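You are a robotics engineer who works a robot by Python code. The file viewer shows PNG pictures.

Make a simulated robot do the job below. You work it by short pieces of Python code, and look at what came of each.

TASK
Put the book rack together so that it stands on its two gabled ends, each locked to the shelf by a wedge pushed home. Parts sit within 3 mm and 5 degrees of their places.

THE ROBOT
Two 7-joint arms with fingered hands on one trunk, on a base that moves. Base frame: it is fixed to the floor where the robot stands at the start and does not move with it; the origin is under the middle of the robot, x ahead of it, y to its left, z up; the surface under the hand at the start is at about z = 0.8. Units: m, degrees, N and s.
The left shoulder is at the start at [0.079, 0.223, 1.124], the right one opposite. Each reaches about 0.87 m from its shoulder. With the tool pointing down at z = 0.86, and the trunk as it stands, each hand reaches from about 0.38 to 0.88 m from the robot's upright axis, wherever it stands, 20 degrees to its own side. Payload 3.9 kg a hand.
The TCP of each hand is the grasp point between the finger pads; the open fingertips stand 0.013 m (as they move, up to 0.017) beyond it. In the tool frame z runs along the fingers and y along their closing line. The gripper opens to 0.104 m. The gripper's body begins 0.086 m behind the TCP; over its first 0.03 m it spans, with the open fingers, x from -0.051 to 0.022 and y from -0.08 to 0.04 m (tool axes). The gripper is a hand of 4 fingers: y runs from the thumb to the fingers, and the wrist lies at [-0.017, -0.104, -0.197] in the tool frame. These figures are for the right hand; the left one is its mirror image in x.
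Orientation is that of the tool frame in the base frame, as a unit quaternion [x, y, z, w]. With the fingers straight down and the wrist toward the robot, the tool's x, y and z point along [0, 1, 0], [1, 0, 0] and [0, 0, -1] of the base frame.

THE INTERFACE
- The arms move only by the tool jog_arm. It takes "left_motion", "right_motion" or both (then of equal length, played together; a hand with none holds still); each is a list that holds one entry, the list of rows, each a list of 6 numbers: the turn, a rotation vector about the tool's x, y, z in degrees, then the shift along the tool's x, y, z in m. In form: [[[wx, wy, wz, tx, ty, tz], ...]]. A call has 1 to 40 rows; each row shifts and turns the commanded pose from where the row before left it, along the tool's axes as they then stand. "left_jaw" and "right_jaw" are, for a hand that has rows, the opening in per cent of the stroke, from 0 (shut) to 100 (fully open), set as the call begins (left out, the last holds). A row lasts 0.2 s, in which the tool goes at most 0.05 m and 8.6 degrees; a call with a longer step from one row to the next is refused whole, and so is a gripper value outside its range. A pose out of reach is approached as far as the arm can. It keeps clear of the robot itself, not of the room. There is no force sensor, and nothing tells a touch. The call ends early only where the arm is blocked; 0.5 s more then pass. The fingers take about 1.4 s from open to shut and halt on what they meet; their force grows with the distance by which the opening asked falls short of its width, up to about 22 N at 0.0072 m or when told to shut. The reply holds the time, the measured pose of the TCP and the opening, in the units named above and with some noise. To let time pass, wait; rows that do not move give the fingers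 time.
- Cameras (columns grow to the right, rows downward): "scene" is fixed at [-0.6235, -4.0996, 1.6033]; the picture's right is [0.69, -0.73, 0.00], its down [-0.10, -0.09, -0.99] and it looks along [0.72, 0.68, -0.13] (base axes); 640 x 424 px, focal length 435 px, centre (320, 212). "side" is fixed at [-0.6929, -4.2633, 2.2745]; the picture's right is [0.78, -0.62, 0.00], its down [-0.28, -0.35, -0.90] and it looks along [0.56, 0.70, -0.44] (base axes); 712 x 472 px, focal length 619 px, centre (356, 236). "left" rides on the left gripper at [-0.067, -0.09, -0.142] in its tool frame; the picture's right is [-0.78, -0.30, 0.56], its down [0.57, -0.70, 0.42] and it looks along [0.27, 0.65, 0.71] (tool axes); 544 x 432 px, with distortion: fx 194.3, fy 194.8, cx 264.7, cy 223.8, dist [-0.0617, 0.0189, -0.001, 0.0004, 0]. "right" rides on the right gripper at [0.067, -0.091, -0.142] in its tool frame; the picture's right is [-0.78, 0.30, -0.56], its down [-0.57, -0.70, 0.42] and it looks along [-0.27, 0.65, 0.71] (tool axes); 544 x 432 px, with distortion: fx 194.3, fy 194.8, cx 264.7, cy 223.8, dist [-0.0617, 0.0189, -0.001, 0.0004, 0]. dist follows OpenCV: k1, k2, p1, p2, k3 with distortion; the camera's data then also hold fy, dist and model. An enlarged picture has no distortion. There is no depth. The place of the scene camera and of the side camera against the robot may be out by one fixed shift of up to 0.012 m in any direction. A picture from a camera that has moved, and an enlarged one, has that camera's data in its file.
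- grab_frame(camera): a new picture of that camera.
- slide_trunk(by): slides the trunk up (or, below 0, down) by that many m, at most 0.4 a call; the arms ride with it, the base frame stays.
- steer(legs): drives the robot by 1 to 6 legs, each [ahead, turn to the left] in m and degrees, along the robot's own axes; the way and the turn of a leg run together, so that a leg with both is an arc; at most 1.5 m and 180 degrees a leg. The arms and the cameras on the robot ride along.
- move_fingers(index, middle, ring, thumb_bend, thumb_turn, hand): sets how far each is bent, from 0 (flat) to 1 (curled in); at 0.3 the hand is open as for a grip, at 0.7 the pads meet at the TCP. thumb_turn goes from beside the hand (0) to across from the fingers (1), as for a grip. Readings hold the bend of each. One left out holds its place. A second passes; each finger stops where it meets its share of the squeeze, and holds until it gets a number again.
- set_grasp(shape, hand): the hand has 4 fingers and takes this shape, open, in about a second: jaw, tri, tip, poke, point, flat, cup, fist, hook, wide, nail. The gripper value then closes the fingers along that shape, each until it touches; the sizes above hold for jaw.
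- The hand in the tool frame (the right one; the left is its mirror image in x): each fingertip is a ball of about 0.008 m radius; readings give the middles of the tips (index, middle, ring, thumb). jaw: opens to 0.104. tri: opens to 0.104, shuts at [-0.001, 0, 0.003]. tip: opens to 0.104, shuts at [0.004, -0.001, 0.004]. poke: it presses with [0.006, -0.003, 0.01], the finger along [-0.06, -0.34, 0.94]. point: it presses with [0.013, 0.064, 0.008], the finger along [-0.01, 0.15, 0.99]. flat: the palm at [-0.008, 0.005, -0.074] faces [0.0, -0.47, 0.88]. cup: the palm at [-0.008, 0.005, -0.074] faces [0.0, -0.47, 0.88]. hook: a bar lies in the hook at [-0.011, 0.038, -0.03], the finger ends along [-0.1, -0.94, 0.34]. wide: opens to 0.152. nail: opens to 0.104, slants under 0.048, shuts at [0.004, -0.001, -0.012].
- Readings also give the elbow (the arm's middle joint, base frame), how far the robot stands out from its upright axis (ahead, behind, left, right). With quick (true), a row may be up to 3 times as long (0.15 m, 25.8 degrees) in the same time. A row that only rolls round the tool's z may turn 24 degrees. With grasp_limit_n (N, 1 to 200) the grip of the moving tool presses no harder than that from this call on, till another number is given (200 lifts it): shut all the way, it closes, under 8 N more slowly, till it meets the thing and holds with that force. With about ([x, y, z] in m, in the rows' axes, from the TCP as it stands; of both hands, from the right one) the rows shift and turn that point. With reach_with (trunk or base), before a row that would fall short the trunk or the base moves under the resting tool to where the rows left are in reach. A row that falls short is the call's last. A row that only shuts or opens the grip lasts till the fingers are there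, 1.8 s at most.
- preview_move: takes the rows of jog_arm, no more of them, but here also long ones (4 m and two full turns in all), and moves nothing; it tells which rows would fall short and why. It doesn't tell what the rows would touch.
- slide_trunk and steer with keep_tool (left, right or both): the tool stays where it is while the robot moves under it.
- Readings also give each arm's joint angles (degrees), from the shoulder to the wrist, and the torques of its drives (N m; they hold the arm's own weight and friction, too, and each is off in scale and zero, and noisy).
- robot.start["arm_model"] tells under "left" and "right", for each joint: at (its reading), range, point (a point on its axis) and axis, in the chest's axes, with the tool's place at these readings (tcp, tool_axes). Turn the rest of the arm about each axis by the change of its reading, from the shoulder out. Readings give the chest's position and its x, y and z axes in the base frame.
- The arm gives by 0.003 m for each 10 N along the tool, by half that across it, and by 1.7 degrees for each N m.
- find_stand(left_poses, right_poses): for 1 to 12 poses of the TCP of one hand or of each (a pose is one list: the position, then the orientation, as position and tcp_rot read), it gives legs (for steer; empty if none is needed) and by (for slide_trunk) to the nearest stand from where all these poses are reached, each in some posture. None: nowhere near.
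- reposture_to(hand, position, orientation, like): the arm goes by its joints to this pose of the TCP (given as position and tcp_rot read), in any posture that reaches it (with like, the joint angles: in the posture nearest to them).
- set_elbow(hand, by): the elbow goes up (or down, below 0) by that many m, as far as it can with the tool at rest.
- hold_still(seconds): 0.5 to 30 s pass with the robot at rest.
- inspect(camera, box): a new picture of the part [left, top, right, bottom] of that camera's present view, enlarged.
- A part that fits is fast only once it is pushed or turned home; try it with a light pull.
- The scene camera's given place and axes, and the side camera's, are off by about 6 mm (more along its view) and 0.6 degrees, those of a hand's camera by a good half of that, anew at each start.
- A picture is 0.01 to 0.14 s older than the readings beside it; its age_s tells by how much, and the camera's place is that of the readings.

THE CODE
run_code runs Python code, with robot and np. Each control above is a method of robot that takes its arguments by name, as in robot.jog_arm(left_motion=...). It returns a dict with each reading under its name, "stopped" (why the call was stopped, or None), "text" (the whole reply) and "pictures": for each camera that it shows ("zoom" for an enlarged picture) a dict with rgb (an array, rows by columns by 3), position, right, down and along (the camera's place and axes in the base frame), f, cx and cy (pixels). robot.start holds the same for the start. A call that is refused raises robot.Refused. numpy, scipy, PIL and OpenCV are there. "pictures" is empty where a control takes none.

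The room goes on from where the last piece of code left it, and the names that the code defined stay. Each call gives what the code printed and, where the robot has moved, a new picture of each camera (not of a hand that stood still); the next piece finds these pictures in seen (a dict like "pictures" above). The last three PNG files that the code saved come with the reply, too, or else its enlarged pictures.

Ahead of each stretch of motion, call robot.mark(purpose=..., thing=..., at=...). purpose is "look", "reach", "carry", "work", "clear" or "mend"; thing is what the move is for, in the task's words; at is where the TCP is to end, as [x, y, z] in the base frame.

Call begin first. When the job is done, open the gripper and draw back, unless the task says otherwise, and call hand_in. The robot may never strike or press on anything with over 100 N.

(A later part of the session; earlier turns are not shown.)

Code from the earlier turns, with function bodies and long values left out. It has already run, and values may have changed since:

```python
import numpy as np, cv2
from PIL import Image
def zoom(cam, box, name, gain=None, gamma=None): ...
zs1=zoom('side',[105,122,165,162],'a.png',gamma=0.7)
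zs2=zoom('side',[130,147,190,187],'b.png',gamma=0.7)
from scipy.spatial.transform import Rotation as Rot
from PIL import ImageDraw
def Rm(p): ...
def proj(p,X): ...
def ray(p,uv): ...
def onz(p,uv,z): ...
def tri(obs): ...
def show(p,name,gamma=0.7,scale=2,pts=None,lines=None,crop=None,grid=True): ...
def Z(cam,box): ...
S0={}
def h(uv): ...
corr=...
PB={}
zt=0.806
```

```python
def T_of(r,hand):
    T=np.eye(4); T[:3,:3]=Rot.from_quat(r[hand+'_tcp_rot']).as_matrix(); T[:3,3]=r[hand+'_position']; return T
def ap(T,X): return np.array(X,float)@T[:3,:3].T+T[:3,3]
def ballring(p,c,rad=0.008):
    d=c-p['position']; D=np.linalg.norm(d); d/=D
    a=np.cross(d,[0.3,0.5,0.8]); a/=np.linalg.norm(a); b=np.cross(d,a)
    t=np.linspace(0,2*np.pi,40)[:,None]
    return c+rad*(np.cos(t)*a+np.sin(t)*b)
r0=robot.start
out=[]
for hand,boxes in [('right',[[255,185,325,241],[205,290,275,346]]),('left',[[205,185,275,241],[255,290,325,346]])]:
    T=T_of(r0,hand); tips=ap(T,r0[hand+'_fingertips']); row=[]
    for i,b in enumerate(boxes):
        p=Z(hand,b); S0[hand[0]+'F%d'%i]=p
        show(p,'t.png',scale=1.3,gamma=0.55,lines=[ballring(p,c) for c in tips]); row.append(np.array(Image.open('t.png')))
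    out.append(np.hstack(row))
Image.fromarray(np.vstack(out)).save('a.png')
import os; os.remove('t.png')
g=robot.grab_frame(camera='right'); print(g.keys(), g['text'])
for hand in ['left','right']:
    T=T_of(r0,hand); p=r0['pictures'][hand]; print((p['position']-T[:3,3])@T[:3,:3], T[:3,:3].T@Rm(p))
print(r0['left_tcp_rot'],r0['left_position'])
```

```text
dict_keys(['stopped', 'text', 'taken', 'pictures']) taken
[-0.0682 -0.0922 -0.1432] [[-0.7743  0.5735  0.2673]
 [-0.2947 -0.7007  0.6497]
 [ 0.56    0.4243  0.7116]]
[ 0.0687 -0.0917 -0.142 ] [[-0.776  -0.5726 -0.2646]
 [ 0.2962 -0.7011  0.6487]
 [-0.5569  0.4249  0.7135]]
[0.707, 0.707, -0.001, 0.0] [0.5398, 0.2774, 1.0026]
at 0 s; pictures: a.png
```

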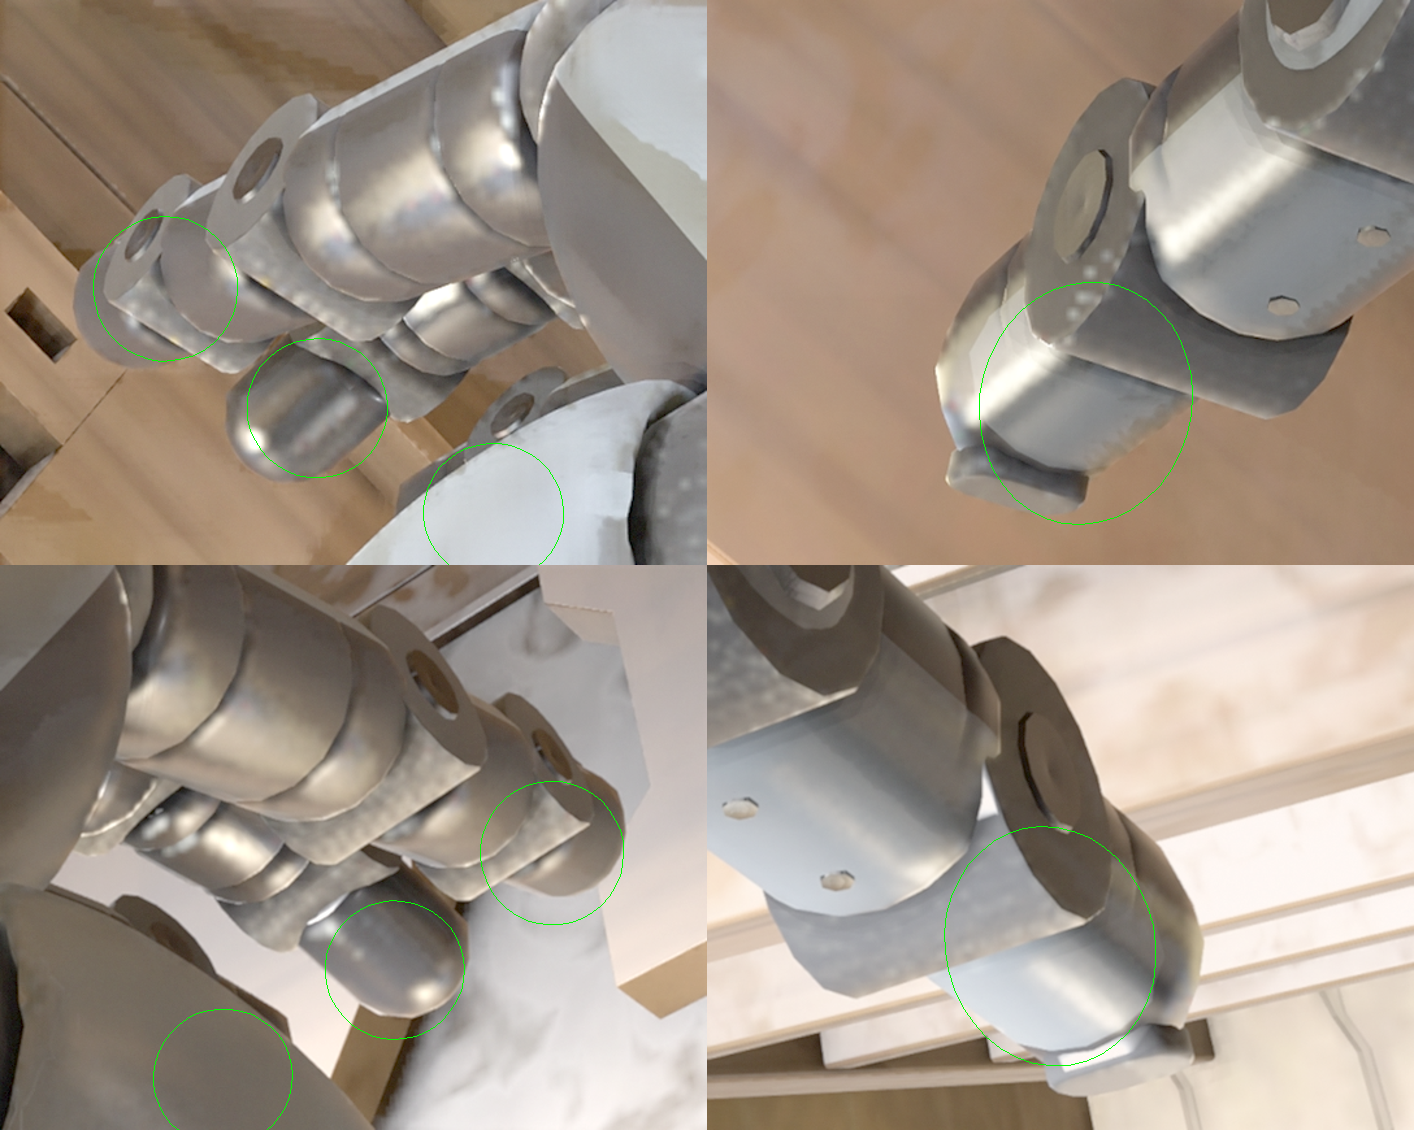

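```python
from scipy.optimize import least_squares
from scipy.ndimage import map_coordinates, gaussian_filter
import copy
def prism(poly,y0,y1):  # polygon in x,z ; extruded along y
    n=len(poly); V=np.array([[a,y0,b] for a,b in poly]+[[a,y1,b] for a,b in poly])
    F=[(0,i,i+1) for i in range(1,n-1)]+[(n,n+i,n+i+1) for i in range(1,n-1)]
    for i in range(n):
        j=(i+1)%n; F+=[(i,j,n+j),(i,n+j,n+i)]
    return V[np.array(F)]
def box(x0,x1,y0,y1,z0,z1): return prism([(x0,z0),(x1,z0),(x1,z1),(x0,z1)],y0,y1)
def loop(P): return [(P[i],P[(i+1)%len(P)]) for i in range(len(P))]
def pedges(poly,y0,y1):
    return loop([(a,y0,b) for a,b in poly])+loop([(a,y1,b) for a,b in poly])+[((a,y0,b),(a,y1,b)) for a,b in poly]
def end_model(D,tris=False):
    W=D['eW']/2;H=D['eH'];Hs=D['eHs'];wt=D['ewt']/2;t=D['et']/2;wf=D['ewf']/2;hn=D['ehn'];wn=D['ewn']/2;m=D['mw']/2;m0=D['m0'];m1=D['m0']+D['mh']
    if tris:
        return np.concatenate([prism([(-W,m1),(W,m1),(W,Hs),(wt,H),(-wt,H),(-W,Hs)],-t,t),box(-W,-m,-t,t,m0,m1),box(m,W,-t,t,m0,m1),box(-W,W,-t,t,hn,m0),prism([(-W,0),(-wf,0),(-wn,hn),(-W,hn)],-t,t),prism([(W,0),(wf,0),(wn,hn),(W,hn)],-t,t)])
    out=[(-W,0),(-wf,0),(-wn,hn),(wn,hn),(wf,0),(W,0),(W,Hs),(wt,H),(-wt,H),(-W,Hs)]
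    return np.array(pedges(out,-t,t)+pedges([(-m,m0),(m,m0),(m,m1),(-m,m1)],-t,t),float)
def shelf_model(D,tris=False):
    L=D['sL']/2;W=D['sW']/2;t=D['st']/2;w=D['tw']/2;tl=D['tl'];hw=D['hw']/2;h0=D['h0'];h1=D['h1'];lt=D['lt'];lh=D['lh'];c=D['tc']
    if tris:
        T=[box(-W,W,-L,L,-t,t),box(W-lt,W,-L,L,t,t+lh)]
        for s in (1,-1): T+=[box(-w,-hw,s*L,s*(L+tl-c),-t,t),box(hw,w,s*L,s*(L+tl-c),-t,t),box(-hw,hw,s*L,s*(L+h0),-t,t),box(-hw,hw,s*(L+h1),s*(L+tl-c),-t,t)]
        return np.concatenate(T)
    E=[((-W,-L,t),(-W,L,t)),((-W,-L,-t),(-W,L,-t)),((W,-L,-t),(W,L,-t)),((W,-L,t+lh),(W,L,t+lh)),((W-lt,-L,t+lh),(W-lt,L,t+lh)),((W-lt,-L,t),(W-lt,L,t))]
    for s in (1,-1):
        y=s*L; ye=s*(L+tl-c)
        E+=[((-W,y,t),(-w,y,t)),((w,y,t),(W-lt,y,t)),((-W,y,-t),(-w,y,-t)),((w,y,-t),(W,y,-t)),((-W,y,-t),(-W,y,t)),((W,y,-t),(W,y,t+lh)),((W-lt,y,t),(W-lt,y,t+lh)),((W-lt,y,t+lh),(W,y,t+lh))]
        for a in (w,-w):
            E+=[((a,y,t),(a,ye,t)),((a,y,-t),(a,ye,-t)),((a,y,-t),(a,y,t))]
        E+=loop([(-hw,s*(L+h0),t),(hw,s*(L+h0),t),(hw,s*(L+h1),t),(-hw,s*(L+h1),t)])
        E+=loop([(-w+c,s*(L+tl),-t+c),(w-c,s*(L+tl),-t+c),(w-c,s*(L+tl),t-c),(-w+c,s*(L+tl),t-c)])
    return np.array(E,float)
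def wedge_model(D,tris=False):   # tip at z=0, head at z=wL ; width x ; thickness y
    poly=[(-D['w0']/2,0),(D['w0']/2,0),(D['w1']/2,D['wL']),(-D['w1']/2,D['wL'])]; t=D['wt']/2
    return prism(poly,-t,t) if tris else np.array(pedges(poly,-t,t),float)
MODEL={'A':end_model,'B':end_model,'S':shelf_model,'W1':wedge_model,'W2':wedge_model}
def hit(o,X,TR,eps=0.0012):
    d=X-o; L=np.linalg.norm(d,axis=1); d=d/L[:,None]
    e1=TR[:,1]-TR[:,0]; e2=TR[:,2]-TR[:,0]; s=o-TR[:,0]; q=np.cross(s,e1)
    hh=np.cross(d[:,None,:],e2[None]); a=(hh*e1[None]).sum(2); a[np.abs(a)<1e-14]=1e-14
    u=(hh*s[None]).sum(2)/a; v=(d@q.T)/a; t=(q*e2).sum(1)[None]/a
    return ((u>=0)&(v>=0)&(u+v<=1)&(t>0)&(t<L[:,None]-eps)).any(1)
def mkT(R,p): T=np.eye(4); T[:3,:3]=R; T[:3,3]=p; return T
def rv(v): return Rot.from_rotvec(v).as_matrix()
def RZ(a): return rv([0,0,np.radians(a)])
def RX(a): return rv([np.radians(a),0,0])
def RY(a): return rv([0,np.radians(a),0])
def dT(v): return mkT(rv(v[:3]),v[3:6])
def corrected(p,c):
    q=dict(p); R=Rm(p); R=Rot.from_matrix(R).as_matrix(); R2=R@rv(c[:3]); q['position']=p['position']+R@c[3:6]
    q['right'],q['down'],q['along']=R2.T; return q
def hand_caps(r,hand):
    T=T_of(r,hand); s=1 if hand=='right' else -1; tp=np.array(r[hand+'_fingertips']); C=[]
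    for i,x in enumerate([0.012,-0.01,-0.032]):
        m=np.array([s*x,0.027,-0.077]); mid=(m+tp[i])/2+np.array([0,0.008,-0.002]); C+=[(m,mid,0.014),(mid,tp[i],0.0125),(m,np.array([s*x,-0.05,-0.125]),0.018)]
    b=np.array([s*0.008,-0.025,-0.09]); mid=(b+tp[3])/2+np.array([0,-0.006,0]); C+=[(b,mid,0.02),(mid,tp[3],0.0145)]
    return [(ap(T,a),ap(T,b),r_) for a,b,r_ in C]
def cap_hit(o,X,caps):
    out=np.zeros(len(X),bool); d=X-o; L=np.linalg.norm(d,axis=1); d=d/L[:,None]
    for a,b,r_ in caps:
        for t in np.linspace(0,1,8):
            c=a+(b-a)*t-o; s=d@c; out|=(s>0)&(s<L+r_*0.5)&((c@c-s*s)<r_*r_)
    return out
def find_edges(p,name,T,D,occl,R,step=10,caps=(),sig=1.0,thr=0.012):
    E=MODEL[name](D); Ew=ap(T,E.reshape(-1,3)).reshape(-1,2,3); idx=[];ts=[]
    H,W=p['rgb'].shape[:2]
    for i,(a,b) in enumerate(Ew):
        dist=max(np.linalg.norm((a+b)/2-p['position']),0.03); dd=(b-a); vv=((a+b)/2-p['position'])/dist
        n=int(np.clip(np.linalg.norm(np.cross(dd,vv))/dist*p['f']/step,2,60))
        for t in (np.arange(n)+0.5)/n: idx.append(i); ts.append(0.06+0.88*t)
    idx=np.array(idx); ts=np.array(ts); X=Ew[idx,0]+(Ew[idx,1]-Ew[idx,0])*ts[:,None]
    ok=((X-p['position'])@p['along']>0.02); uv=proj(p,X); ok&=(uv[:,0]>R+3)&(uv[:,0]<W-R-3)&(uv[:,1]>R+3)&(uv[:,1]<H-R-3)
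    idx,ts,X,uv=idx[ok],ts[ok],X[ok],uv[ok]
    if len(X)==0: return None
    ok=~hit(p['position'],X,occl)&~cap_hit(p['position'],X,caps); idx,ts,X,uv=idx[ok],ts[ok],X[ok],uv[ok]
    if len(X)==0: return None
    tg=proj(p,X+(Ew[idx,1]-Ew[idx,0])*1e-3)-uv; tg/=np.linalg.norm(tg,axis=1)[:,None]+1e-12; nr=np.stack([-tg[:,1],tg[:,0]],1)
    if '_g' not in p: p['_g']=gaussian_filter(np.log(p['rgb'].astype(float)+12),(sig,sig,0))
    G=p['_g']; s=np.arange(-R-1,R+1.01,0.5); prof=np.zeros((len(X),len(s),3))
    for k in np.arange(-4,4.1,1.0):
        Q=uv[:,None,:]+nr[:,None,:]*s[None,:,None]+tg[:,None,:]*k-0.5
        for c in range(3): prof[:,:,c]+=map_coordinates(G[:,:,c],[Q[...,1],Q[...,0]],order=1,mode='nearest')/9
    g=np.linalg.norm(prof[:,2:]-prof[:,:-2],axis=2)/1.7; s=s[1:-1]
    pk=np.zeros_like(g,bool); pk[:,1:-1]=(g[:,1:-1]>=g[:,2:])&(g[:,1:-1]>g[:,:-2])
    sc=np.where(pk,np.sqrt(g)*np.exp(-0.5*(s/(0.7*R))**2),0); j=np.clip(sc.argmax(1),1,len(s)-2); ar=np.arange(len(X))
    a,b,c=g[ar,j-1],g[ar,j],g[ar,j+1]; off=s[j]+0.5*np.clip(0.5*(a-c)/(a-2*b+c-1e-12),-1,1)
    ok=(sc.max(1)>0)&(b>thr)
    return dict(name=name,idx=idx[ok],t=ts[ok],uv=(uv+nr*off[:,None])[ok],n=nr[ok],w=np.clip(b[ok]/0.04,0.3,1))
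def edge_res(p,m,T,E):
    X=E[m['idx'],0]+(E[m['idx'],1]-E[m['idx'],0])*m['t'][:,None]
    return ((proj(p,ap(T,X))-m['uv'])*m['n']).sum(1)*m['w']
def overlay(p,poses,D,name,scale=2,gamma=0.6,caps=(),ms=(),extra=None):
    show(p,name,gamma=gamma,scale=scale,lines=extra); im=Image.open(name); d=ImageDraw.Draw(im)
    occl=np.concatenate([ap(T,MODEL[k](D,True).reshape(-1,3)).reshape(-1,3,3) for k,T in poses.items()])
    for k,T in poses.items():
        Ew=ap(T,MODEL[k](D).reshape(-1,3)).reshape(-1,2,3); X=np.concatenate([a+(b-a)*np.linspace(0,1,int(4+np.linalg.norm(b-a)/0.002))[:,None] for a,b in Ew])
        X=X[(X-p['position'])@p['along']>0.02]; uv=proj(p,X); X=X[(uv>0).all(1)&(uv<[p['rgb'].shape[1],p['rgb'].shape[0]]).all(1)]
        if len(X)==0: continue
        X=X[~hit(p['position'],X,occl)]
        for a,b in proj(p,X)*scale: d.rectangle([a-1,b-1,a,b],fill=(0,255,0))
    for m in ms:
        for a,b in m['uv']*scale: d.rectangle([a-1,b-1,a,b],fill=(255,0,0))
    im.save(name)
def sheet(items,name,cols=2):
    rows=[np.hstack(items[i:i+cols]+[np.zeros_like(items[0])]*(cols-len(items[i:i+cols]))) for i in range(0,len(items),cols)]
    Image.fromarray(np.vstack(rows)).save(name)
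D=dict(eW=.147,eH=.178,eHs=.138,ewt=.029,et=.018,ewf=.087,ehn=.018,ewn=.055,mw=.05,m0=.046,mh=.019,sL=.30,sW=.133,st=.018,tw=.049,tl=.062,hw=.0125,h0=.012,h1=.032,lt=.012,lh=.03,tc=0.0015,w0=.0105,w1=.021,wL=.076,wt=.011)
def lying(x,y,yaw,z): return mkT(RZ(yaw)@RX(90),[x,y,z])   # local z -> -Y, local y -> +Z
def ecorn(D):
    W=D['eW']/2;t=D['et']/2;m=D['mw']/2;m0=D['m0'];m1=m0+D['mh']
    return {'foot_no':(-W,t,0),'foot_fo':(W,t,0),'foot_fi':(D['ewf']/2,t,0),'notch_f':(D['ewn']/2,t,D['ehn']),'notch_n':(-D['ewn']/2,t,D['ehn']),'sh_f':(W,t,D['eHs']),'top_f':(D['ewt']/2,t,D['eH']),'top_n':(-D['ewt']/2,t,D['eH']),'sh_n':(-W,t,D['eHs']),'m_ff':(m,t,m0),'m_ft':(m,t,m1),'m_nt':(-m,t,m1),'m_nf':(-m,t,m0),'b_foot':(-W,-t,0),'b_sh':(-W,-t,D['eHs']),'b_top':(-D['ewt']/2,-t,D['eH'])}
def scorn(D):
    L=D['sL']/2;W=D['sW']/2;t=D['st']/2;w=D['tw']/2;hw=D['hw']/2;c={}
    for s,n in((1,'L'),(-1,'R')):
        c.update({n+'c':(-W,s*L,t),n+'cb':(-W,s*L,-t),n+'sn':(-w,s*L,t),n+'sf':(w,s*L,t),n+'lb':(W-D['lt'],s*L,t),n+'lt':(W-D['lt'],s*L,t+D['lh']),n+'ltf':(W,s*L,t+D['lh']),n+'fb':(W,s*L,-t),n+'tn':(-w,s*(L+D['tl']),t),n+'tf':(w,s*(L+D['tl']),t),n+'h0n':(-hw,s*(L+D['h0']),t),n+'h0f':(hw,s*(L+D['h0']),t),n+'h1n':(-hw,s*(L+D['h1']),t),n+'h1f':(hw,s*(L+D['h1']),t)})
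    return c
def wcorn(D):
    t=D['wt']/2; return {'hn':(-D['w1']/2,t,D['wL']),'hf':(D['w1']/2,t,D['wL']),'tn':(-D['w0']/2,t,0),'tf':(D['w0']/2,t,0),'hnb':(-D['w1']/2,-t,D['wL'])}
CORN={'A':ecorn,'B':ecorn,'S':scorn,'W1':wcorn,'W2':wcorn}
S0['s1']=zs1;S0['s2']=zs2
PT=[]
for k,(a,b) in corr.items():
    if not k.startswith('bat'): PT+=[('rB','B',k,h(a)),('lB','B',k,h(b))]
for k,a in [('foot_fo',(556,58)),('foot_fi',(419,34)),('notch_f',(402,77)),('sh_f',(960,462)),('top_f',(851,576)),('top_n',(735,577)),('sh_n',(277,430)),('m_nf',(216,127)),('m_ff',(479,165)),('m_ft',(540,226)),('m_nt',(283,192))]: PT.append(('rA','A',k,h(a)))
for k,a in [('Lc',(838,578)),('Lcb',(805,668)),('Lsn',(662,512)),('Lsf',(485,440)),('Llb',(401,396)),('Llt',(421,286)),('Lltf',(384,276)),('Lfb',(350,466)),('Lh1n',(386,603)),('Lh1f',(345,583)),('Lh0f',(455,518)),('Lh0n',(497,538))]: PT.append(('lS','S',k,h(a)))
for k,a in [('Lsn',(304,262)),('Lh1n',(277,183)),('Lh1f',(290,169)),('Lh0f',(317,198)),('Lh0n',(304,213)),('Ltf',(271,111))]: PT.append(('rS','S',k,h(a)))
for k,a in [('Rc',(476,737)),('Rcb',(403,743)),('Rtn',(711,759)),('Rtf',(749,560)),('Rsf',(572,370)),('Rsn',(523,565)),('Rlb',(597,264)),('Rh0f',(603,493)),('Rh0n',(591,538)),('Rh1n',(653,603)),('Rh1f',(662,552))]: PT.append(('rS2','S',k,h(a)))
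for k,a,b in [('hn',(459,555),(577,522)),('hf',(566,536),(550,429)),('tf',(788,768),(917,304)),('tn',(742,781),(937,350)),('hnb',(472,591),(601,539))]: PT+=[('rW','W1',k,h(a)),('lW','W1',k,h(b))]
for k,a in [('hn',(178,122)),('hf',(289,116)),('tf',(543,348)),('tn',(497,356))]: PT.append(('rW','W2',k,h(a)))
PT+=[('lW','W2','tf',h((296,390))),('lW','W2','tn',h((310,428)))]
for k,a in [('Rc',(272,376)),('Rcb',(275,405)),('Rlt',(484,308)),('Rltf',(504,306)),('Rfb',(511,372)),('Lc',(195,213)),('Llt',(396,149))]: PT.append(('s2','S',k,a))
for k,a in [('sh_n',(279,324)),('sh_f',(529,291)),('foot_no',(245,264))]: PT.append(('s1','B',k,a))
for k,a in [('sh_n',(224,227)),('sh_f',(463,196)),('foot_fo',(428,142))]: PT.append(('s1','A',k,a))
camof=lambda v:{'r':'right','l':'left','s':'side'}[v[0]]
TIP=[('rF0',1,(297/1.3,411/1.3)),('rF0',0,(143/1.3,297/1.3)),('lF0',1,(398/1.3,381/1.3)),('lF0',0,(556/1.3,262/1.3))]
Dk=list(D); D0=dict(D)
def unpack(x):
    D=dict(zip(Dk,x[:len(Dk)])); i=len(Dk); C={'left':x[i:i+6],'right':x[i+6:i+12],'side':x[i+12:i+18]}; y=x[i+18:]
    P={'A':lying(*y[0:3],y[15]),'B':lying(*y[3:6],y[15]),'S':mkT(RZ(y[8]),[y[6],y[7],y[16]]),'W1':mkT(RZ(y[11])@RY(180)@RX(-90),[y[9],y[10],y[17]]),'W2':mkT(RZ(y[14])@RY(180)@RX(-90),[y[12],y[13],y[17]])}
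    for k in('W1','W2'): P[k][:3,:3]=RZ(y[11] if k=='W1' else y[14])@np.array([[1,0,0],[0,0,1],[0,1,0.]])@np.diag([1,1,1])
    return D,C,P
x0=np.r_[[D[k] for k in Dk],np.zeros(18),0.83,0.52,-11,0.79,0.31,-11,0.72,-0.32,-12,0.615,0.21,-12,0.68,0.33,-7,0.826,0.80,0.803]
def prior(x):
    D,C,P=unpack(x); r=[(x[:len(Dk)]-x0[:len(Dk)])/0.005,[(D['tc']-0.0015)/0.0003]]
    for c in('left','right'): r+=[C[c][:3]/np.radians(0.3),C[c][3:]/0.003]
    r+=[C['side'][:3]/np.radians(0.6),C['side'][3:]/0.012]
    for v,i,uv in TIP:
        hd=camof(v); X=ap(T_of(r0,hd),r0[hd+'_fingertips'][i]); r.append((proj(corrected(S0[v],C[hd]),X)[0]-uv)/8)
    return np.concatenate(r)
def f1(x):
    D,C,P=unpack(x); V={v:corrected(S0[v],C[camof(v)]) for v in set(q[0] for q in PT)}; CC={k:CORN[k](D) for k in P}
    return np.concatenate([(proj(V[v],ap(P[o],CC[o][k]))[0]-uv)/(1.0 if v[0]!='s' else 2) for v,o,k,uv in PT]+[prior(x)])
sol=least_squares(f1,x0,x_scale=0.01,loss='soft_l1'); x1=sol.x; D,C,P=unpack(x1)
print({k:round(v*1000,1) for k,v in D.items()}); print(C); print(x1[-18:]); print(np.sqrt(np.mean(sol.fun[:2*len(PT)]**2)),prior(x1)[-8:])
```

```text
{'eW': np.float64(150.3), 'eH': np.float64(175.9), 'eHs': np.float64(135.7), 'ewt': np.float64(27.9), 'et': np.float64(17.4), 'ewf': np.float64(89.3), 'ehn': np.float64(17.9), 'ewn': np.float64(57.0), 'mw': np.float64(50.9), 'm0': np.float64(45.0), 'mh': np.float64(18.4), 'sL': np.float64(300.9), 'sW': np.float64(129.4), 'st': np.float64(17.7), 'tw': np.float64(49.3), 'tl': np.float64(60.4), 'hw': np.float64(12.4), 'h0': np.float64(16.5), 'h1': np.float64(35.8), 'lt': np.float64(11.1), 'lh': np.float64(22.9), 'tc': np.float64(1.5), 'w0': np.float64(10.1), 'w1': np.float64(20.8), 'wL': np.float64(73.6), 'wt': np.float64(11.2)}
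{'left': array([-0.0062,  0.0031,  0.0026, -0.0009,  0.0015,  0.0019]), 'right': array([ 0.0015, -0.0023,  0.0015,  0.0026, -0.0005, -0.005 ]), 'side': array([ 0.0063, -0.0034, -0.0065, -0.0019,  0.0096, -0.0002])}
[  0.8318   0.533  -10.9998   0.7886   0.3116 -10.9964   0.7131  -0.3141 -13.4293   0.6124   0.2132 -11.6432   0.6751   0.3299  -6.8155   0.8279   0.8062
   0.8095]
0.6299272166388743 [-0.2575  0.3448  0.2191  0.1388 -0.3418 -0.0616 -0.2882 -0.0423]
at 0 s; pictures: none, as the robot has not moved
```

```python
def occl_of(P,D): return np.concatenate([ap(T,MODEL[k](D,True).reshape(-1,3)).reshape(-1,3,3) for k,T in P.items()])
views={'rB':['B','W1'],'lB':['B'],'rA':['A','W2'],'rW':['W1','W2'],'lW':['W1','W2'],'lS':['S'],'rS':['S'],'rS2':['S']}
caps0=hand_caps(r0,'left')+hand_caps(r0,'right')
x=x1.copy()
for R in (4,3):
    D,C,P=unpack(x); oc=occl_of(P,D); MS={}
    for v,obs in views.items():
        q=corrected(S0[v],C[camof(v)]); MS[v]=[m for m in (find_edges(q,o,P[o],D,oc,R,caps=caps0) for o in obs) if m is not None]
    def f2(x):
        D,C,P=unpack(x); E={k:MODEL[k](D) for k in P}; r=[]
        for v,ms in MS.items():
            q=corrected(S0[v],C[camof(v)])
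            for m in ms: r.append(edge_res(q,m,P[m['name']],E[m['name']])/0.7)
        return np.concatenate(r+[f1(x)*np.r_[np.full(2*len(PT),0.5),np.ones(len(prior(x)))]])
    sol=least_squares(f2,x,x_scale=0.01,loss='cauchy',f_scale=1.0,max_nfev=25); x=sol.x
x2=x; D,C,P=unpack(x2); D={k:float(v) for k,v in D.items()}
print({k:round(v*1000,1) for k,v in D.items()}); print(C); print(x2[-18:]); print(np.median(np.abs(sol.fun)),len(sol.fun))
its=[]
for v in ['rB','lB','rW','lS','rS2','s2']:
    overlay(corrected(S0[v],C[camof(v)]),P,D,'t.png',scale=1.3); its.append(np.array(Image.open('t.png').resize((707,565))))
os.remove('t.png'); sheet(its,'a.png')
```

```text
{'eW': 150.7, 'eH': 176.2, 'eHs': 135.9, 'ewt': 28.2, 'et': 17.7, 'ewf': 89.6, 'ehn': 18.1, 'ewn': 57.3, 'mw': 50.5, 'm0': 45.2, 'mh': 18.5, 'sL': 301.7, 'sW': 129.5, 'st': 17.6, 'tw': 49.7, 'tl': 60.6, 'hw': 12.3, 'h0': 16.0, 'h1': 35.7, 'lt': 11.3, 'lh': 22.0, 'tc': 1.6, 'w0': 10.7, 'w1': 20.6, 'wL': 73.8, 'wt': 11.7}
{'left': array([-0.01  ,  0.0067,  0.003 , -0.0019,  0.0007,  0.0028]), 'right': array([ 0.001 , -0.0034,  0.0001,  0.0029, -0.0004, -0.0043]), 'side': array([ 0.0036, -0.0038, -0.0053, -0.0019, -0.0002,  0.    ])}
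[  0.8317   0.5336 -11.0047   0.7887   0.3122 -10.8913   0.7127  -0.3128 -13.2608   0.6127   0.2134 -11.3606   0.6754   0.3305  -6.5906   0.8262   0.8066
   0.8075]
0.20773359359273508 1020
at 0 s; pictures: a.png
```

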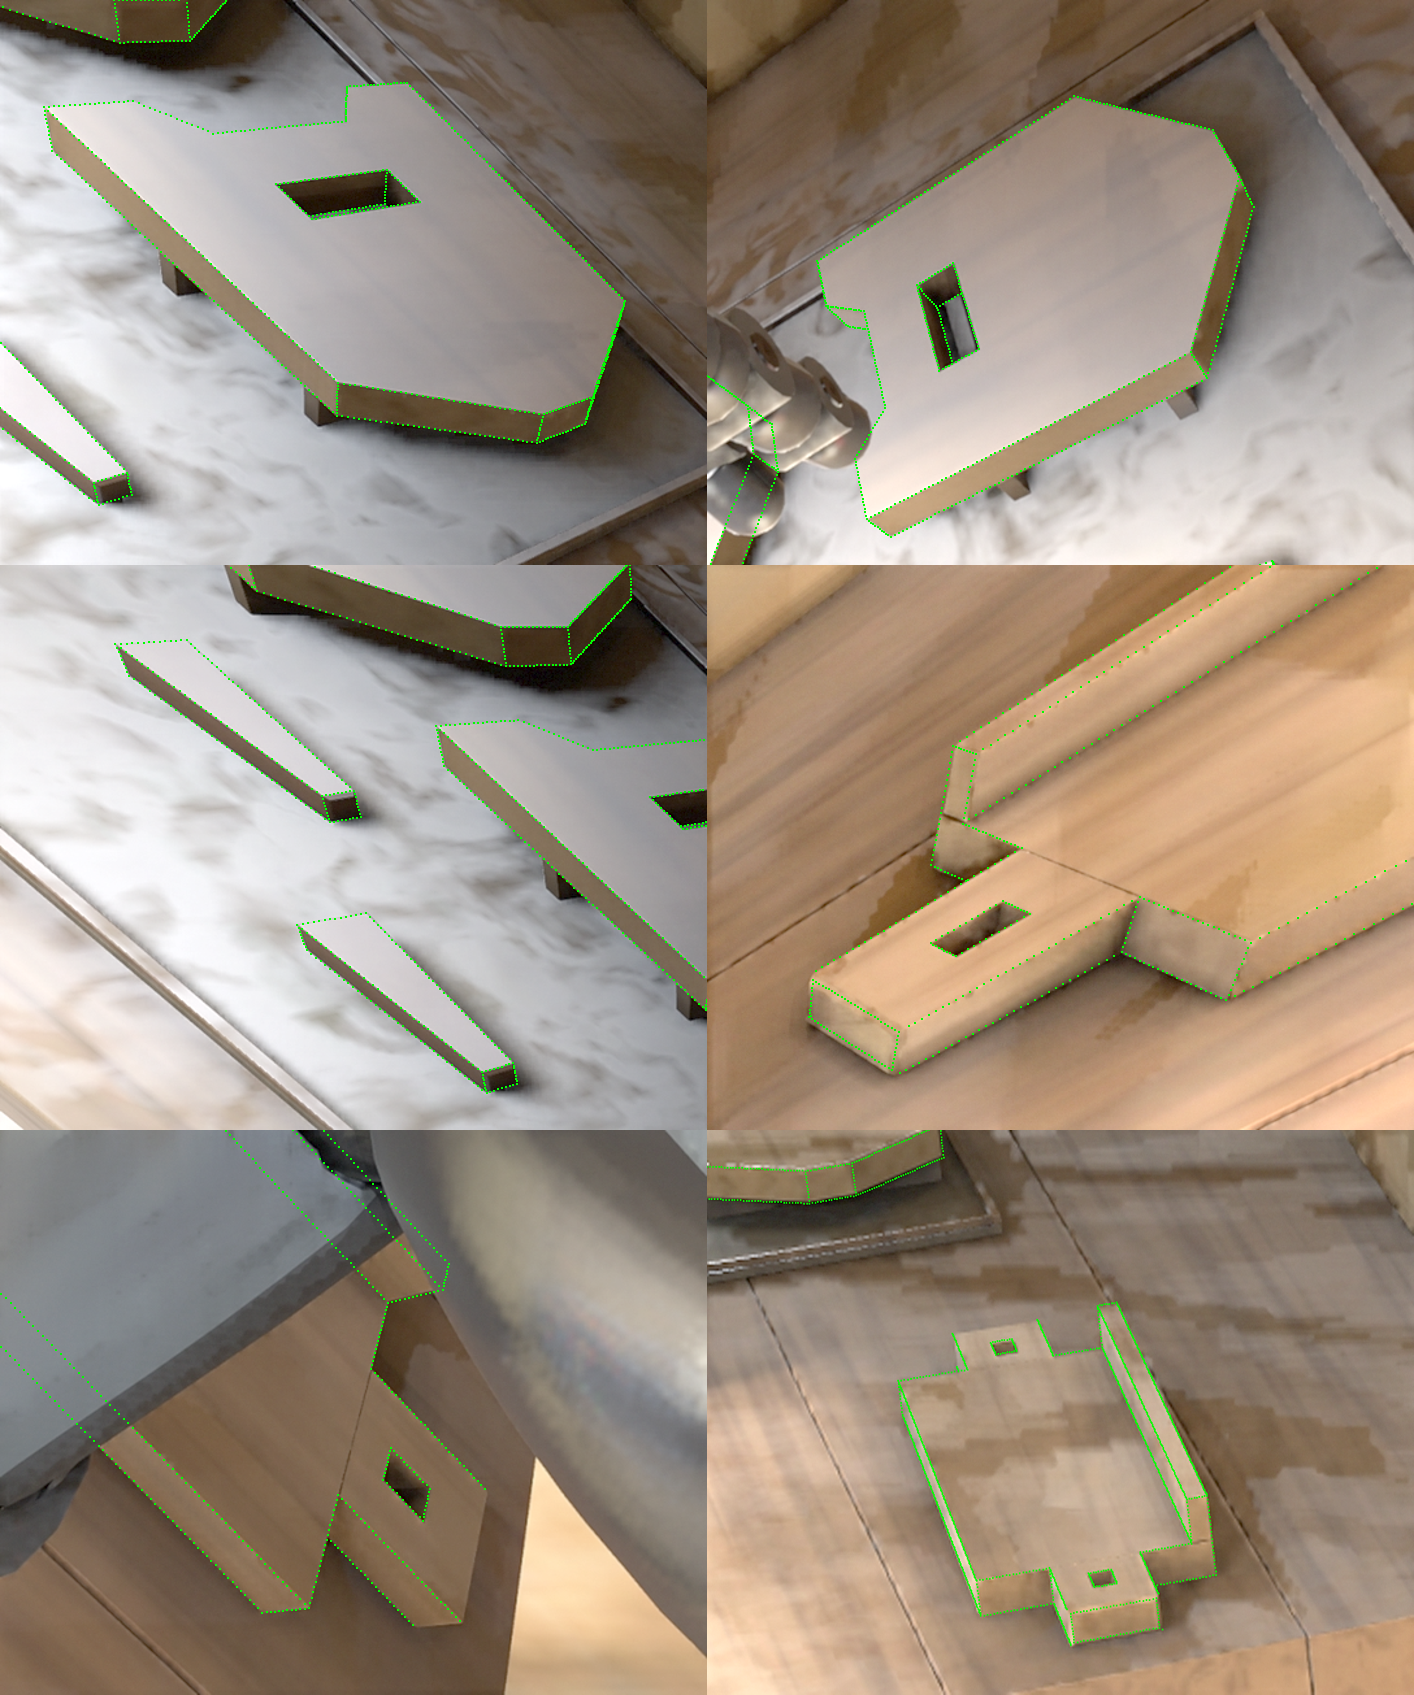

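```python
S0['sB']=Z('side',[5,200,185,320]); q=corrected(S0['sB'],C['side'])
BY=-11.0; RB=RZ(BY)
def bw(p): return RB@np.array(p,float)
def wb(p): return RB.T@np.array(p,float)
ln=[]
for x,col in [(0.25,(255,0,0)),(0.30,(0,255,0)),(0.35,(0,0,255))]:
    ln.append((np.array([[x,-0.3,0.2],[x,0.3,0.2]]),col))
ln.append((np.array([bw([0.44,-0.42,0.798]),bw([0.44,-0.42,0]),bw([0.44,0.85,0])]),(255,255,0)))
show(q,'a.png',lines=ln,gamma=0.8)
S0['rBase']=Z('right',[0,200,272,432]); q=corrected(S0['rBase'],C['right'])
ln=[(np.array([[x,-0.3,0.25],[x,0.3,0.25]]),col) for x,col in [(0.25,(255,0,0)),(0.30,(0,255,0)),(0.35,(0,0,255))]]
ln+=[(np.array([bw([0.44,-0.3,z]),bw([0.44,0.2,z])]),(255,255,0)) for z in (0.798,0.0)]
show(q,'b.png',lines=ln,gamma=1.2)
ql=corrected(S0['lfull'],C['left']); qr=corrected(S0['rfull'],C['right'])
print([wb(onz(ql,a,0.798)) for a in [(165,349),(305,318),(540,240)]],[wb(onz(qr,a,0.798)) for a in [(0,170),(120,290),(330,430),(352,305)]])
print('tray',[wb(onz(qr,a,0.808)) for a in [(94,207),(203,152)]],wb(onz(ql,(194,318),0.808)))
for k in P: print(k,wb(P[k][:3,3]))
for a,b in [((273,455),(474,770)),((490,656),(730,645))]:
    X,_=tri([(corrected(S0['rB'],C['right']),h(a)),(corrected(S0['lB'],C['left']),h(b))]); print('batten',X,ap(np.linalg.inv(P['B']),X))
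```

```text
[array([0.46  , 0.8396, 0.798 ]), array([0.451 , 0.4342, 0.798 ]), array([0.4637, 0.1205, 0.798 ])] [array([0.4639, 0.3581, 0.798 ]), array([0.4436, 0.1019, 0.798 ]), array([ 0.4786, -0.4103,  0.798 ]), array([ 0.7961, -0.4134,  0.798 ])]
tray [array([0.5093, 0.2379, 0.808 ]), array([0.7994, 0.2368, 0.808 ])] [0.5108 0.715  0.808 ]
A [0.7146 0.6825 0.8262]
B [0.7146 0.4569 0.8262]
S [ 0.7592 -0.1711  0.8066]
W1 [0.5607 0.3264 0.8075]
W2 [0.5999 0.4533 0.8075]
batten [0.7134 0.28   0.7906] [-0.0678 -0.0356  0.0459]
batten [0.6991 0.2082 0.7913] [-0.0683 -0.0349  0.119 ]
at 0 s; pictures: a.png, b.png
```

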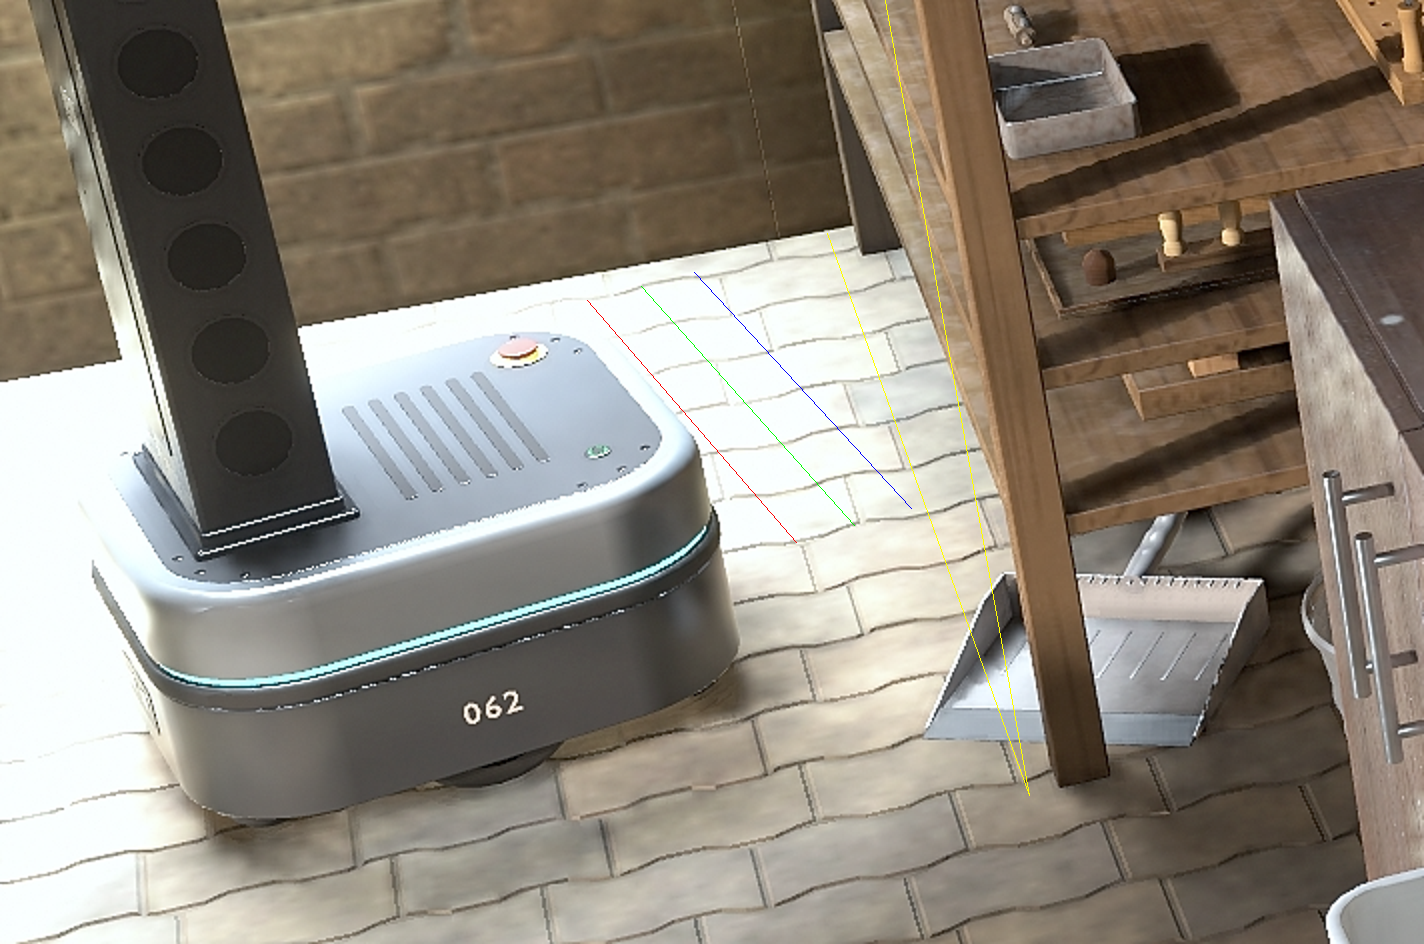

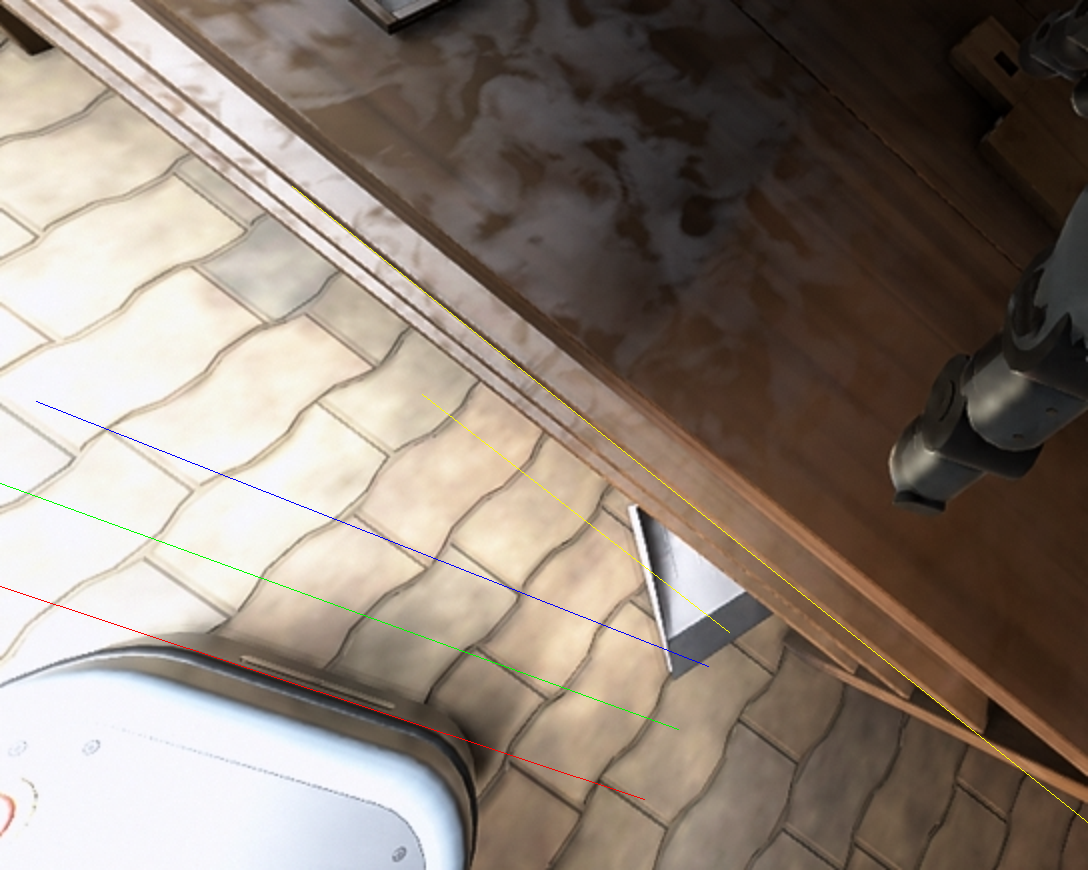

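```python
q=corrected(S0['rBase'],C['right']); print('dustpan',wb(onz(q,h((672,677)),0.0)),wb(onz(q,h((632,507)),0.05)))
AM=robot.start['arm_model']
def fk(hand,qd,pts=False):
    m=AM[hand]; T=np.eye(4); J=[]
    for i in range(7):
        a=np.array(m['axis'][i]); a=a/np.linalg.norm(a); p=np.array(m['point'][i]); J.append((ap(T,p),T[:3,:3]@a))
        R=rv(a*np.radians(qd[i]-m['at'][i])); T=T@mkT(R,p-R@p)
    T=T@mkT(Rot.from_matrix(np.array(m['tool_axes']).T).as_matrix(),m['tcp'])
    return (T,J) if pts else T
def ik(hand,Tc,q0,it=60,center=0.02):
    lim=np.array(AM[hand]['range']); q=np.array(q0,float); mid=lim.mean(1); half=(lim[:,1]-lim[:,0])/2
    for k in range(it):
        T,J=fk(hand,q,True); e=np.r_[Tc[:3,3]-T[:3,3],0.25*Rot.from_matrix(Tc[:3,:3]@T[:3,:3].T).as_rotvec()]
        Jm=np.array([np.r_[np.cross(a,T[:3,3]-p),0.25*a] for p,a in J]).T
        Ji=Jm.T@np.linalg.inv(Jm@Jm.T+1e-4*np.eye(6)); u=(q-mid)/half
        dq=Ji@e+(np.eye(7)-Ji@Jm)@(-center*8*u**5)*(k<it-8)
        dq*=min(1,0.25/max(np.abs(dq).max(),1e-9)); q=np.clip(q+np.degrees(dq),lim[:,0]+1,lim[:,1]-1)
    T,J=fk(hand,q,True)
    return q,np.linalg.norm(Tc[:3,3]-T[:3,3])+0.25*Rot.from_matrix(Tc[:3,:3]@T[:3,:3].T).magnitude(),J[3][0]
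def frame(y,z):
    z=np.array(z,float); z/=np.linalg.norm(z); y=np.array(y,float); y-=z*(y@z); y/=np.linalg.norm(y); return np.stack([np.cross(y,z),y,z],1)
TB=mkT(RB,[0,0,0])
def bT(y,z,p): return TB@mkT(frame(y,z),p)
from scipy.spatial.transform import Slerp
def interp(T0,T1,n):
    s=Slerp([0,1],Rot.from_matrix([T0[:3,:3],T1[:3,:3]])); return [mkT(s(t).as_matrix(),T0[:3,3]+(T1[:3,3]-T0[:3,3])*t) for t in np.linspace(0,1,n+1)[1:]]
def simchain(hand,chest,q,keys):
    Ci=np.linalg.inv(chest); T=chest@fk(hand,q)
    for nm,K in keys:
        worst=0
        for Ti in interp(T,K,6): q,e,el=ik(hand,Ci@Ti,q,it=20); worst=max(worst,e)
        T=K; print(' ',hand,nm.ljust(10),np.round(q).astype(int),'err %.4f %.4f'%(e,worst),'elbow',wb(ap(chest,el)))
    return q
cx,cy=0.60,-0.02
s45=np.sqrt(.5)
Lk=[('B',bT([1,0,0],[0,0,-1],[0.715,0.342,0.815])),('preB',bT([1,0,0],[0,-1,0],[cx,cy+0.22,0.915])),('mB',bT([1,0,0],[0,-1,0],[cx,cy+0.146,0.915])),('A',bT([1,0,0],[0,0,-1],[0.715,0.636,0.815])),('hoA',bT([1,0,0],[0,-1,0],[0.6,0.0,1.05])),('S',bT([1,0,0],[0,0,-1],[cx,cy-0.03,0.82])),('W2',bT([1,0,0],[0,0,-1],[0.60,0.475,0.81])),('hoW',bT([0,-1,-1],[1,0,0],[0.6,0.1,1.08])),('takeW',bT([0,0,-1],[1,-1,0],[0.6,0.2,1.05])),('insW',bT([1,0,0],[0,-1,-1],[cx,cy+0.18,0.89]))]
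Rk=[('S',bT([1,0,0],[0,0,-1],[0.759,-0.171,0.80])),('S2',bT([1,0,0],[0,0,-1],[cx,cy,0.82])),('hoA',bT([1,0,0],[0,1,0],[0.6,0.0,1.12])),('preA',bT([1,0,0],[0,1,0],[cx,cy-0.22,0.915])),('mA',bT([1,0,0],[0,1,0],[cx,cy-0.146,0.915])),('hoW',bT([1,0,0],[0,1,0],[0.6,0.06,1.1])),('insW',bT([1,0,0],[0,1,-1],[cx,cy-0.18,0.89])),('W1',bT([1,0,0],[0,0,-1],[0.56,0.345,0.81])),('hoW2',bT([1,0,0],[0,0,-1],[0.6,0.16,1.05]))]
for bx,by,hd,cz in [(0.13,0.01,0,1.1212),(0.13,0.02,-5,1.20)]:
    chest=mkT(RZ(hd),[bx,by,cz]); print(bx,by,hd,cz,wb([bx,by,0]))
    simchain('left',chest,r0['left_joint angles'],Lk); simchain('right',chest,r0['right_joint angles'],Rk)
```

```text
dustpan [ 0.3729 -0.2689  0.    ] [ 0.4759 -0.0851  0.05  ]
0.13 0.01 0 1.1212 [0.1257 0.0346 0.    ]
  left B          [ 35  51 -43 103  38 -63  41] err 0.0000 0.0000 elbow [0.2866 0.4909 0.9845]
  left preB       [ -1  33  -8 117 106 -46  25] err 0.0000 0.0000 elbow [0.1446 0.4228 0.8761]
  left mB         [ -2  23 -16 121  89 -43  32] err 0.0000 0.0000 elbow [0.1498 0.3757 0.8518]
  left A          [ 38  54 -21  62  66 -58 -13] err 0.0000 0.0000 elbow [0.2914 0.5033 1.0113]
  left hoA        [ 14  18 -36 131  42 -38  80] err 0.0000 0.0000 elbow [0.2362 0.3531 0.8557]
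  left S          [ 57  11 -77 103  20 -92  86] err 0.0000 0.0000 elbow [0.4086 0.3019 0.969 ]
  left W2         [ 32  92 -57 118  52 -34  46] err 0.0000 0.0000 elbow [0.1736 0.5584 1.1316]
  left hoW        [ 64  61 -65 143  22 -65 -54] err 0.0851 0.1005 elbow [0.3383 0.5026 1.1032]
  left takeW      [  70  102  -68  143   82  -25 -160] err 0.0979 0.1507 elbow [0.1738 0.5471 1.2108]
  left insW       [  67   78  -86  115  -83   11 -135] err 0.0000 0.0815 elbow [0.2741 0.5384 1.1451]
  right S          [  61   84  -78   99 -121   44 -122] err 0.0000 0.0000 elbow [ 0.4282 -0.3966  1.1477]
  right S2         [  73   73  -83  129 -136   73  -86] err 0.0000 0.0000 elbow [ 0.4749 -0.3528  1.1505]
  right hoA        [ 151  146 -146  143  -50    8 -161] err 0.2629 0.2629 elbow [ 0.237  -0.4367  1.0758]
  right preA       [ 140  146 -146  114  -32   48 -171] err 0.2683 0.2683 elbow [ 0.2119 -0.4381  1.0869]
  right mA         [ 141  146 -146  126  -36   37 -171] err 0.2966 0.2966 elbow [ 0.2125 -0.438   1.0866]
  right hoW        [ 105  101 -124  135  -78  -28 -101] err 0.0000 0.3850 elbow [ 0.3629 -0.4166  1.2287]
  right insW       [   0  131  -39  121 -130  -26  -71] err 0.0000 0.0000 elbow [ 0.3031 -0.3915  1.2987]
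  right W1         [  97   -2  -91   63 -118   78  -78] err 0.0000 0.0000 elbow [0.4886 0.0132 1.1378]
  right hoW2       [121  48 -92 103 -93  80 -89] err 0.0000 0.0000 elbow [ 0.4881 -0.1915  1.3179]
0.13 0.02 -5 1.2 [0.1238 0.0444 0.    ]
  left B          [ 24  48 -39  99  29 -57  41] err 0.0000 0.0000 elbow [0.2818 0.4787 1.0234]
  left preB       [ -8  27  -5 109 110 -49  10] err 0.0000 0.0000 elbow [0.1457 0.403  0.941 ]
  left mB         [ -9  17 -11 113  95 -46  15] err 0.0000 0.0000 elbow [0.1447 0.3517 0.9213]
  left A          [ 28  51 -14  60  63 -52 -17] err 0.0000 0.0000 elbow [0.2989 0.4943 1.0553]
  left hoA        [  1  15 -32 128  48 -34  62] err 0.0000 0.0000 elbow [0.1943 0.3356 0.9171]
  left S          [ 35   6 -70  94  -2 -87  75] err 0.0000 0.0000 elbow [0.3488 0.2777 0.9657]
  left W2         [  4  80 -36 112  39 -34  45] err 0.0000 0.0000 elbow [0.1756 0.557  1.135 ]
  left hoW        [ 48  60 -70 143   1 -65 -53] err 0.0585 0.0585 elbow [0.3406 0.5018 1.1167]
  left takeW      [  82  102 -108  143   30  -13 -129] err 0.0676 0.0980 elbow [0.2121 0.5522 1.2855]
  left insW       [  76   75 -112  111  -78   -8 -140] err 0.0000 0.0000 elbow [0.3346 0.5227 1.2327]
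  right S          [  63   69  -86   87 -127   37 -119] err 0.0000 0.0000 elbow [ 0.4363 -0.3726  1.1865]
  right S2         [  70   61  -91  119 -146   67  -82] err 0.0000 0.0000 elbow [ 0.4709 -0.333   1.1909]
  right hoA        [  45  100  -65  128 -107  -25  -78] err 0.0000 0.0000 elbow [ 0.3118 -0.4413  1.2569]
  right preA       [  33   90  -85   84 -135  -68  -58] err 0.0000 0.0000 elbow [ 0.3209 -0.4431  1.1943]
  right mA         [  40   88  -90   93 -130  -60  -67] err 0.0000 0.0000 elbow [ 0.336  -0.4375  1.193 ]
  right hoW        [  46   86  -70  126  -88  -23 -106] err 0.0000 0.0000 elbow [ 0.36   -0.4272  1.2027]
  right insW       [  58  107  -94  117 -163  -14  -56] err 0.0047 0.0047 elbow [ 0.2875 -0.4427  1.2779]
  right W1         [  90  -13  -96   51 -123   71  -79] err 0.0000 0.0000 elbow [0.4531 0.024  1.1653]
  right hoW2       [ 117   40  -95  103 -100   73  -84] err 0.0000 0.0000 elbow [ 0.4874 -0.1761  1.3698]
at 0 s; pictures: none, as the robot has not moved
```

```python
def row(T0,T1):
    d=np.linalg.inv(T0)@T1; return np.r_[np.degrees(Rot.from_matrix(d[:3,:3]).as_rotvec()),d[:3,3]].tolist()
def rows_of(T0,Ts):
    out=[]
    for T in Ts: out.append(row(T0,T)); T0=T
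    return out
sh=mkT(np.eye(3),[-0.11,0,0])
Rk=[('S',bT([1,0,0],[0,0,-1],[0.759,-0.171,0.80])),('S2',bT([1,0,0],[0,0,-1],[cx,cy,0.82])),('up',bT([1,0,0],[0,0,-1],[cx,cy-0.08,0.95])),('hoA',bT([1,0,0],[0,1,0],[0.62,-0.05,1.03])),('preA',bT([1,0,0],[0,1,0],[cx,cy-0.22,0.915])),('mA',bT([1,0,0],[0,1,0],[cx,cy-0.146,0.915])),('insW',bT([1,0,0],[0,1,-1],[cx,cy-0.18,0.89]))]
r=robot.preview_move(right_motion=[rows_of(T_of(r0,'right'),[sh@T for n,T in Rk])]); print(r['text']); print(r.keys())
Lk=[('B',bT([1,0,0],[0,0,-1],[0.715,0.342,0.815])),('preB',bT([1,0,0],[0,-1,0],[cx,cy+0.22,0.915])),('mB',bT([1,0,0],[0,-1,0],[cx,cy+0.146,0.915])),('A',bT([1,0,0],[0,0,-1],[0.715,0.636,0.815])),('hoA',bT([1,0,0],[0,-1,0],[0.62,-0.05,0.96])),('S',bT([1,0,0],[0,0,-1],[cx,cy-0.03,0.82])),('W2',bT([1,0,0],[0,0,-1],[0.60,0.475,0.81]))]
r=robot.preview_move(left_motion=[rows_of(T_of(r0,'left'),[sh@T for n,T in Lk])]); print(r['text'])
```

```text
right hand would fall short: row 5, 6, 7 (row 5: joint 7 at its end (1 is at the shoulder); short by 0.013 m and 1.0 degrees; another posture of the arm reaches the last pose; with reach_with the robot looks for a place from which the rows are in reach)
right fingertips at the last pose, as now bent (base frame): [[0.501, -0.311, 0.896], [0.499, -0.326, 0.879], [0.494, -0.346, 0.865], [0.382, -0.298, 0.889]]
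dict_keys(['stopped', 'text', 'right hand would fall short', 'right fingertips at the last pose, as now bent (base frame)', 'pictures'])
every row is in reach
left fingertips at the last pose, as now bent (base frame): [[0.625, 0.329, 0.808], [0.63, 0.351, 0.807], [0.635, 0.375, 0.811], [0.51, 0.363, 0.81]]
at 0 s; pictures: scene, side
```

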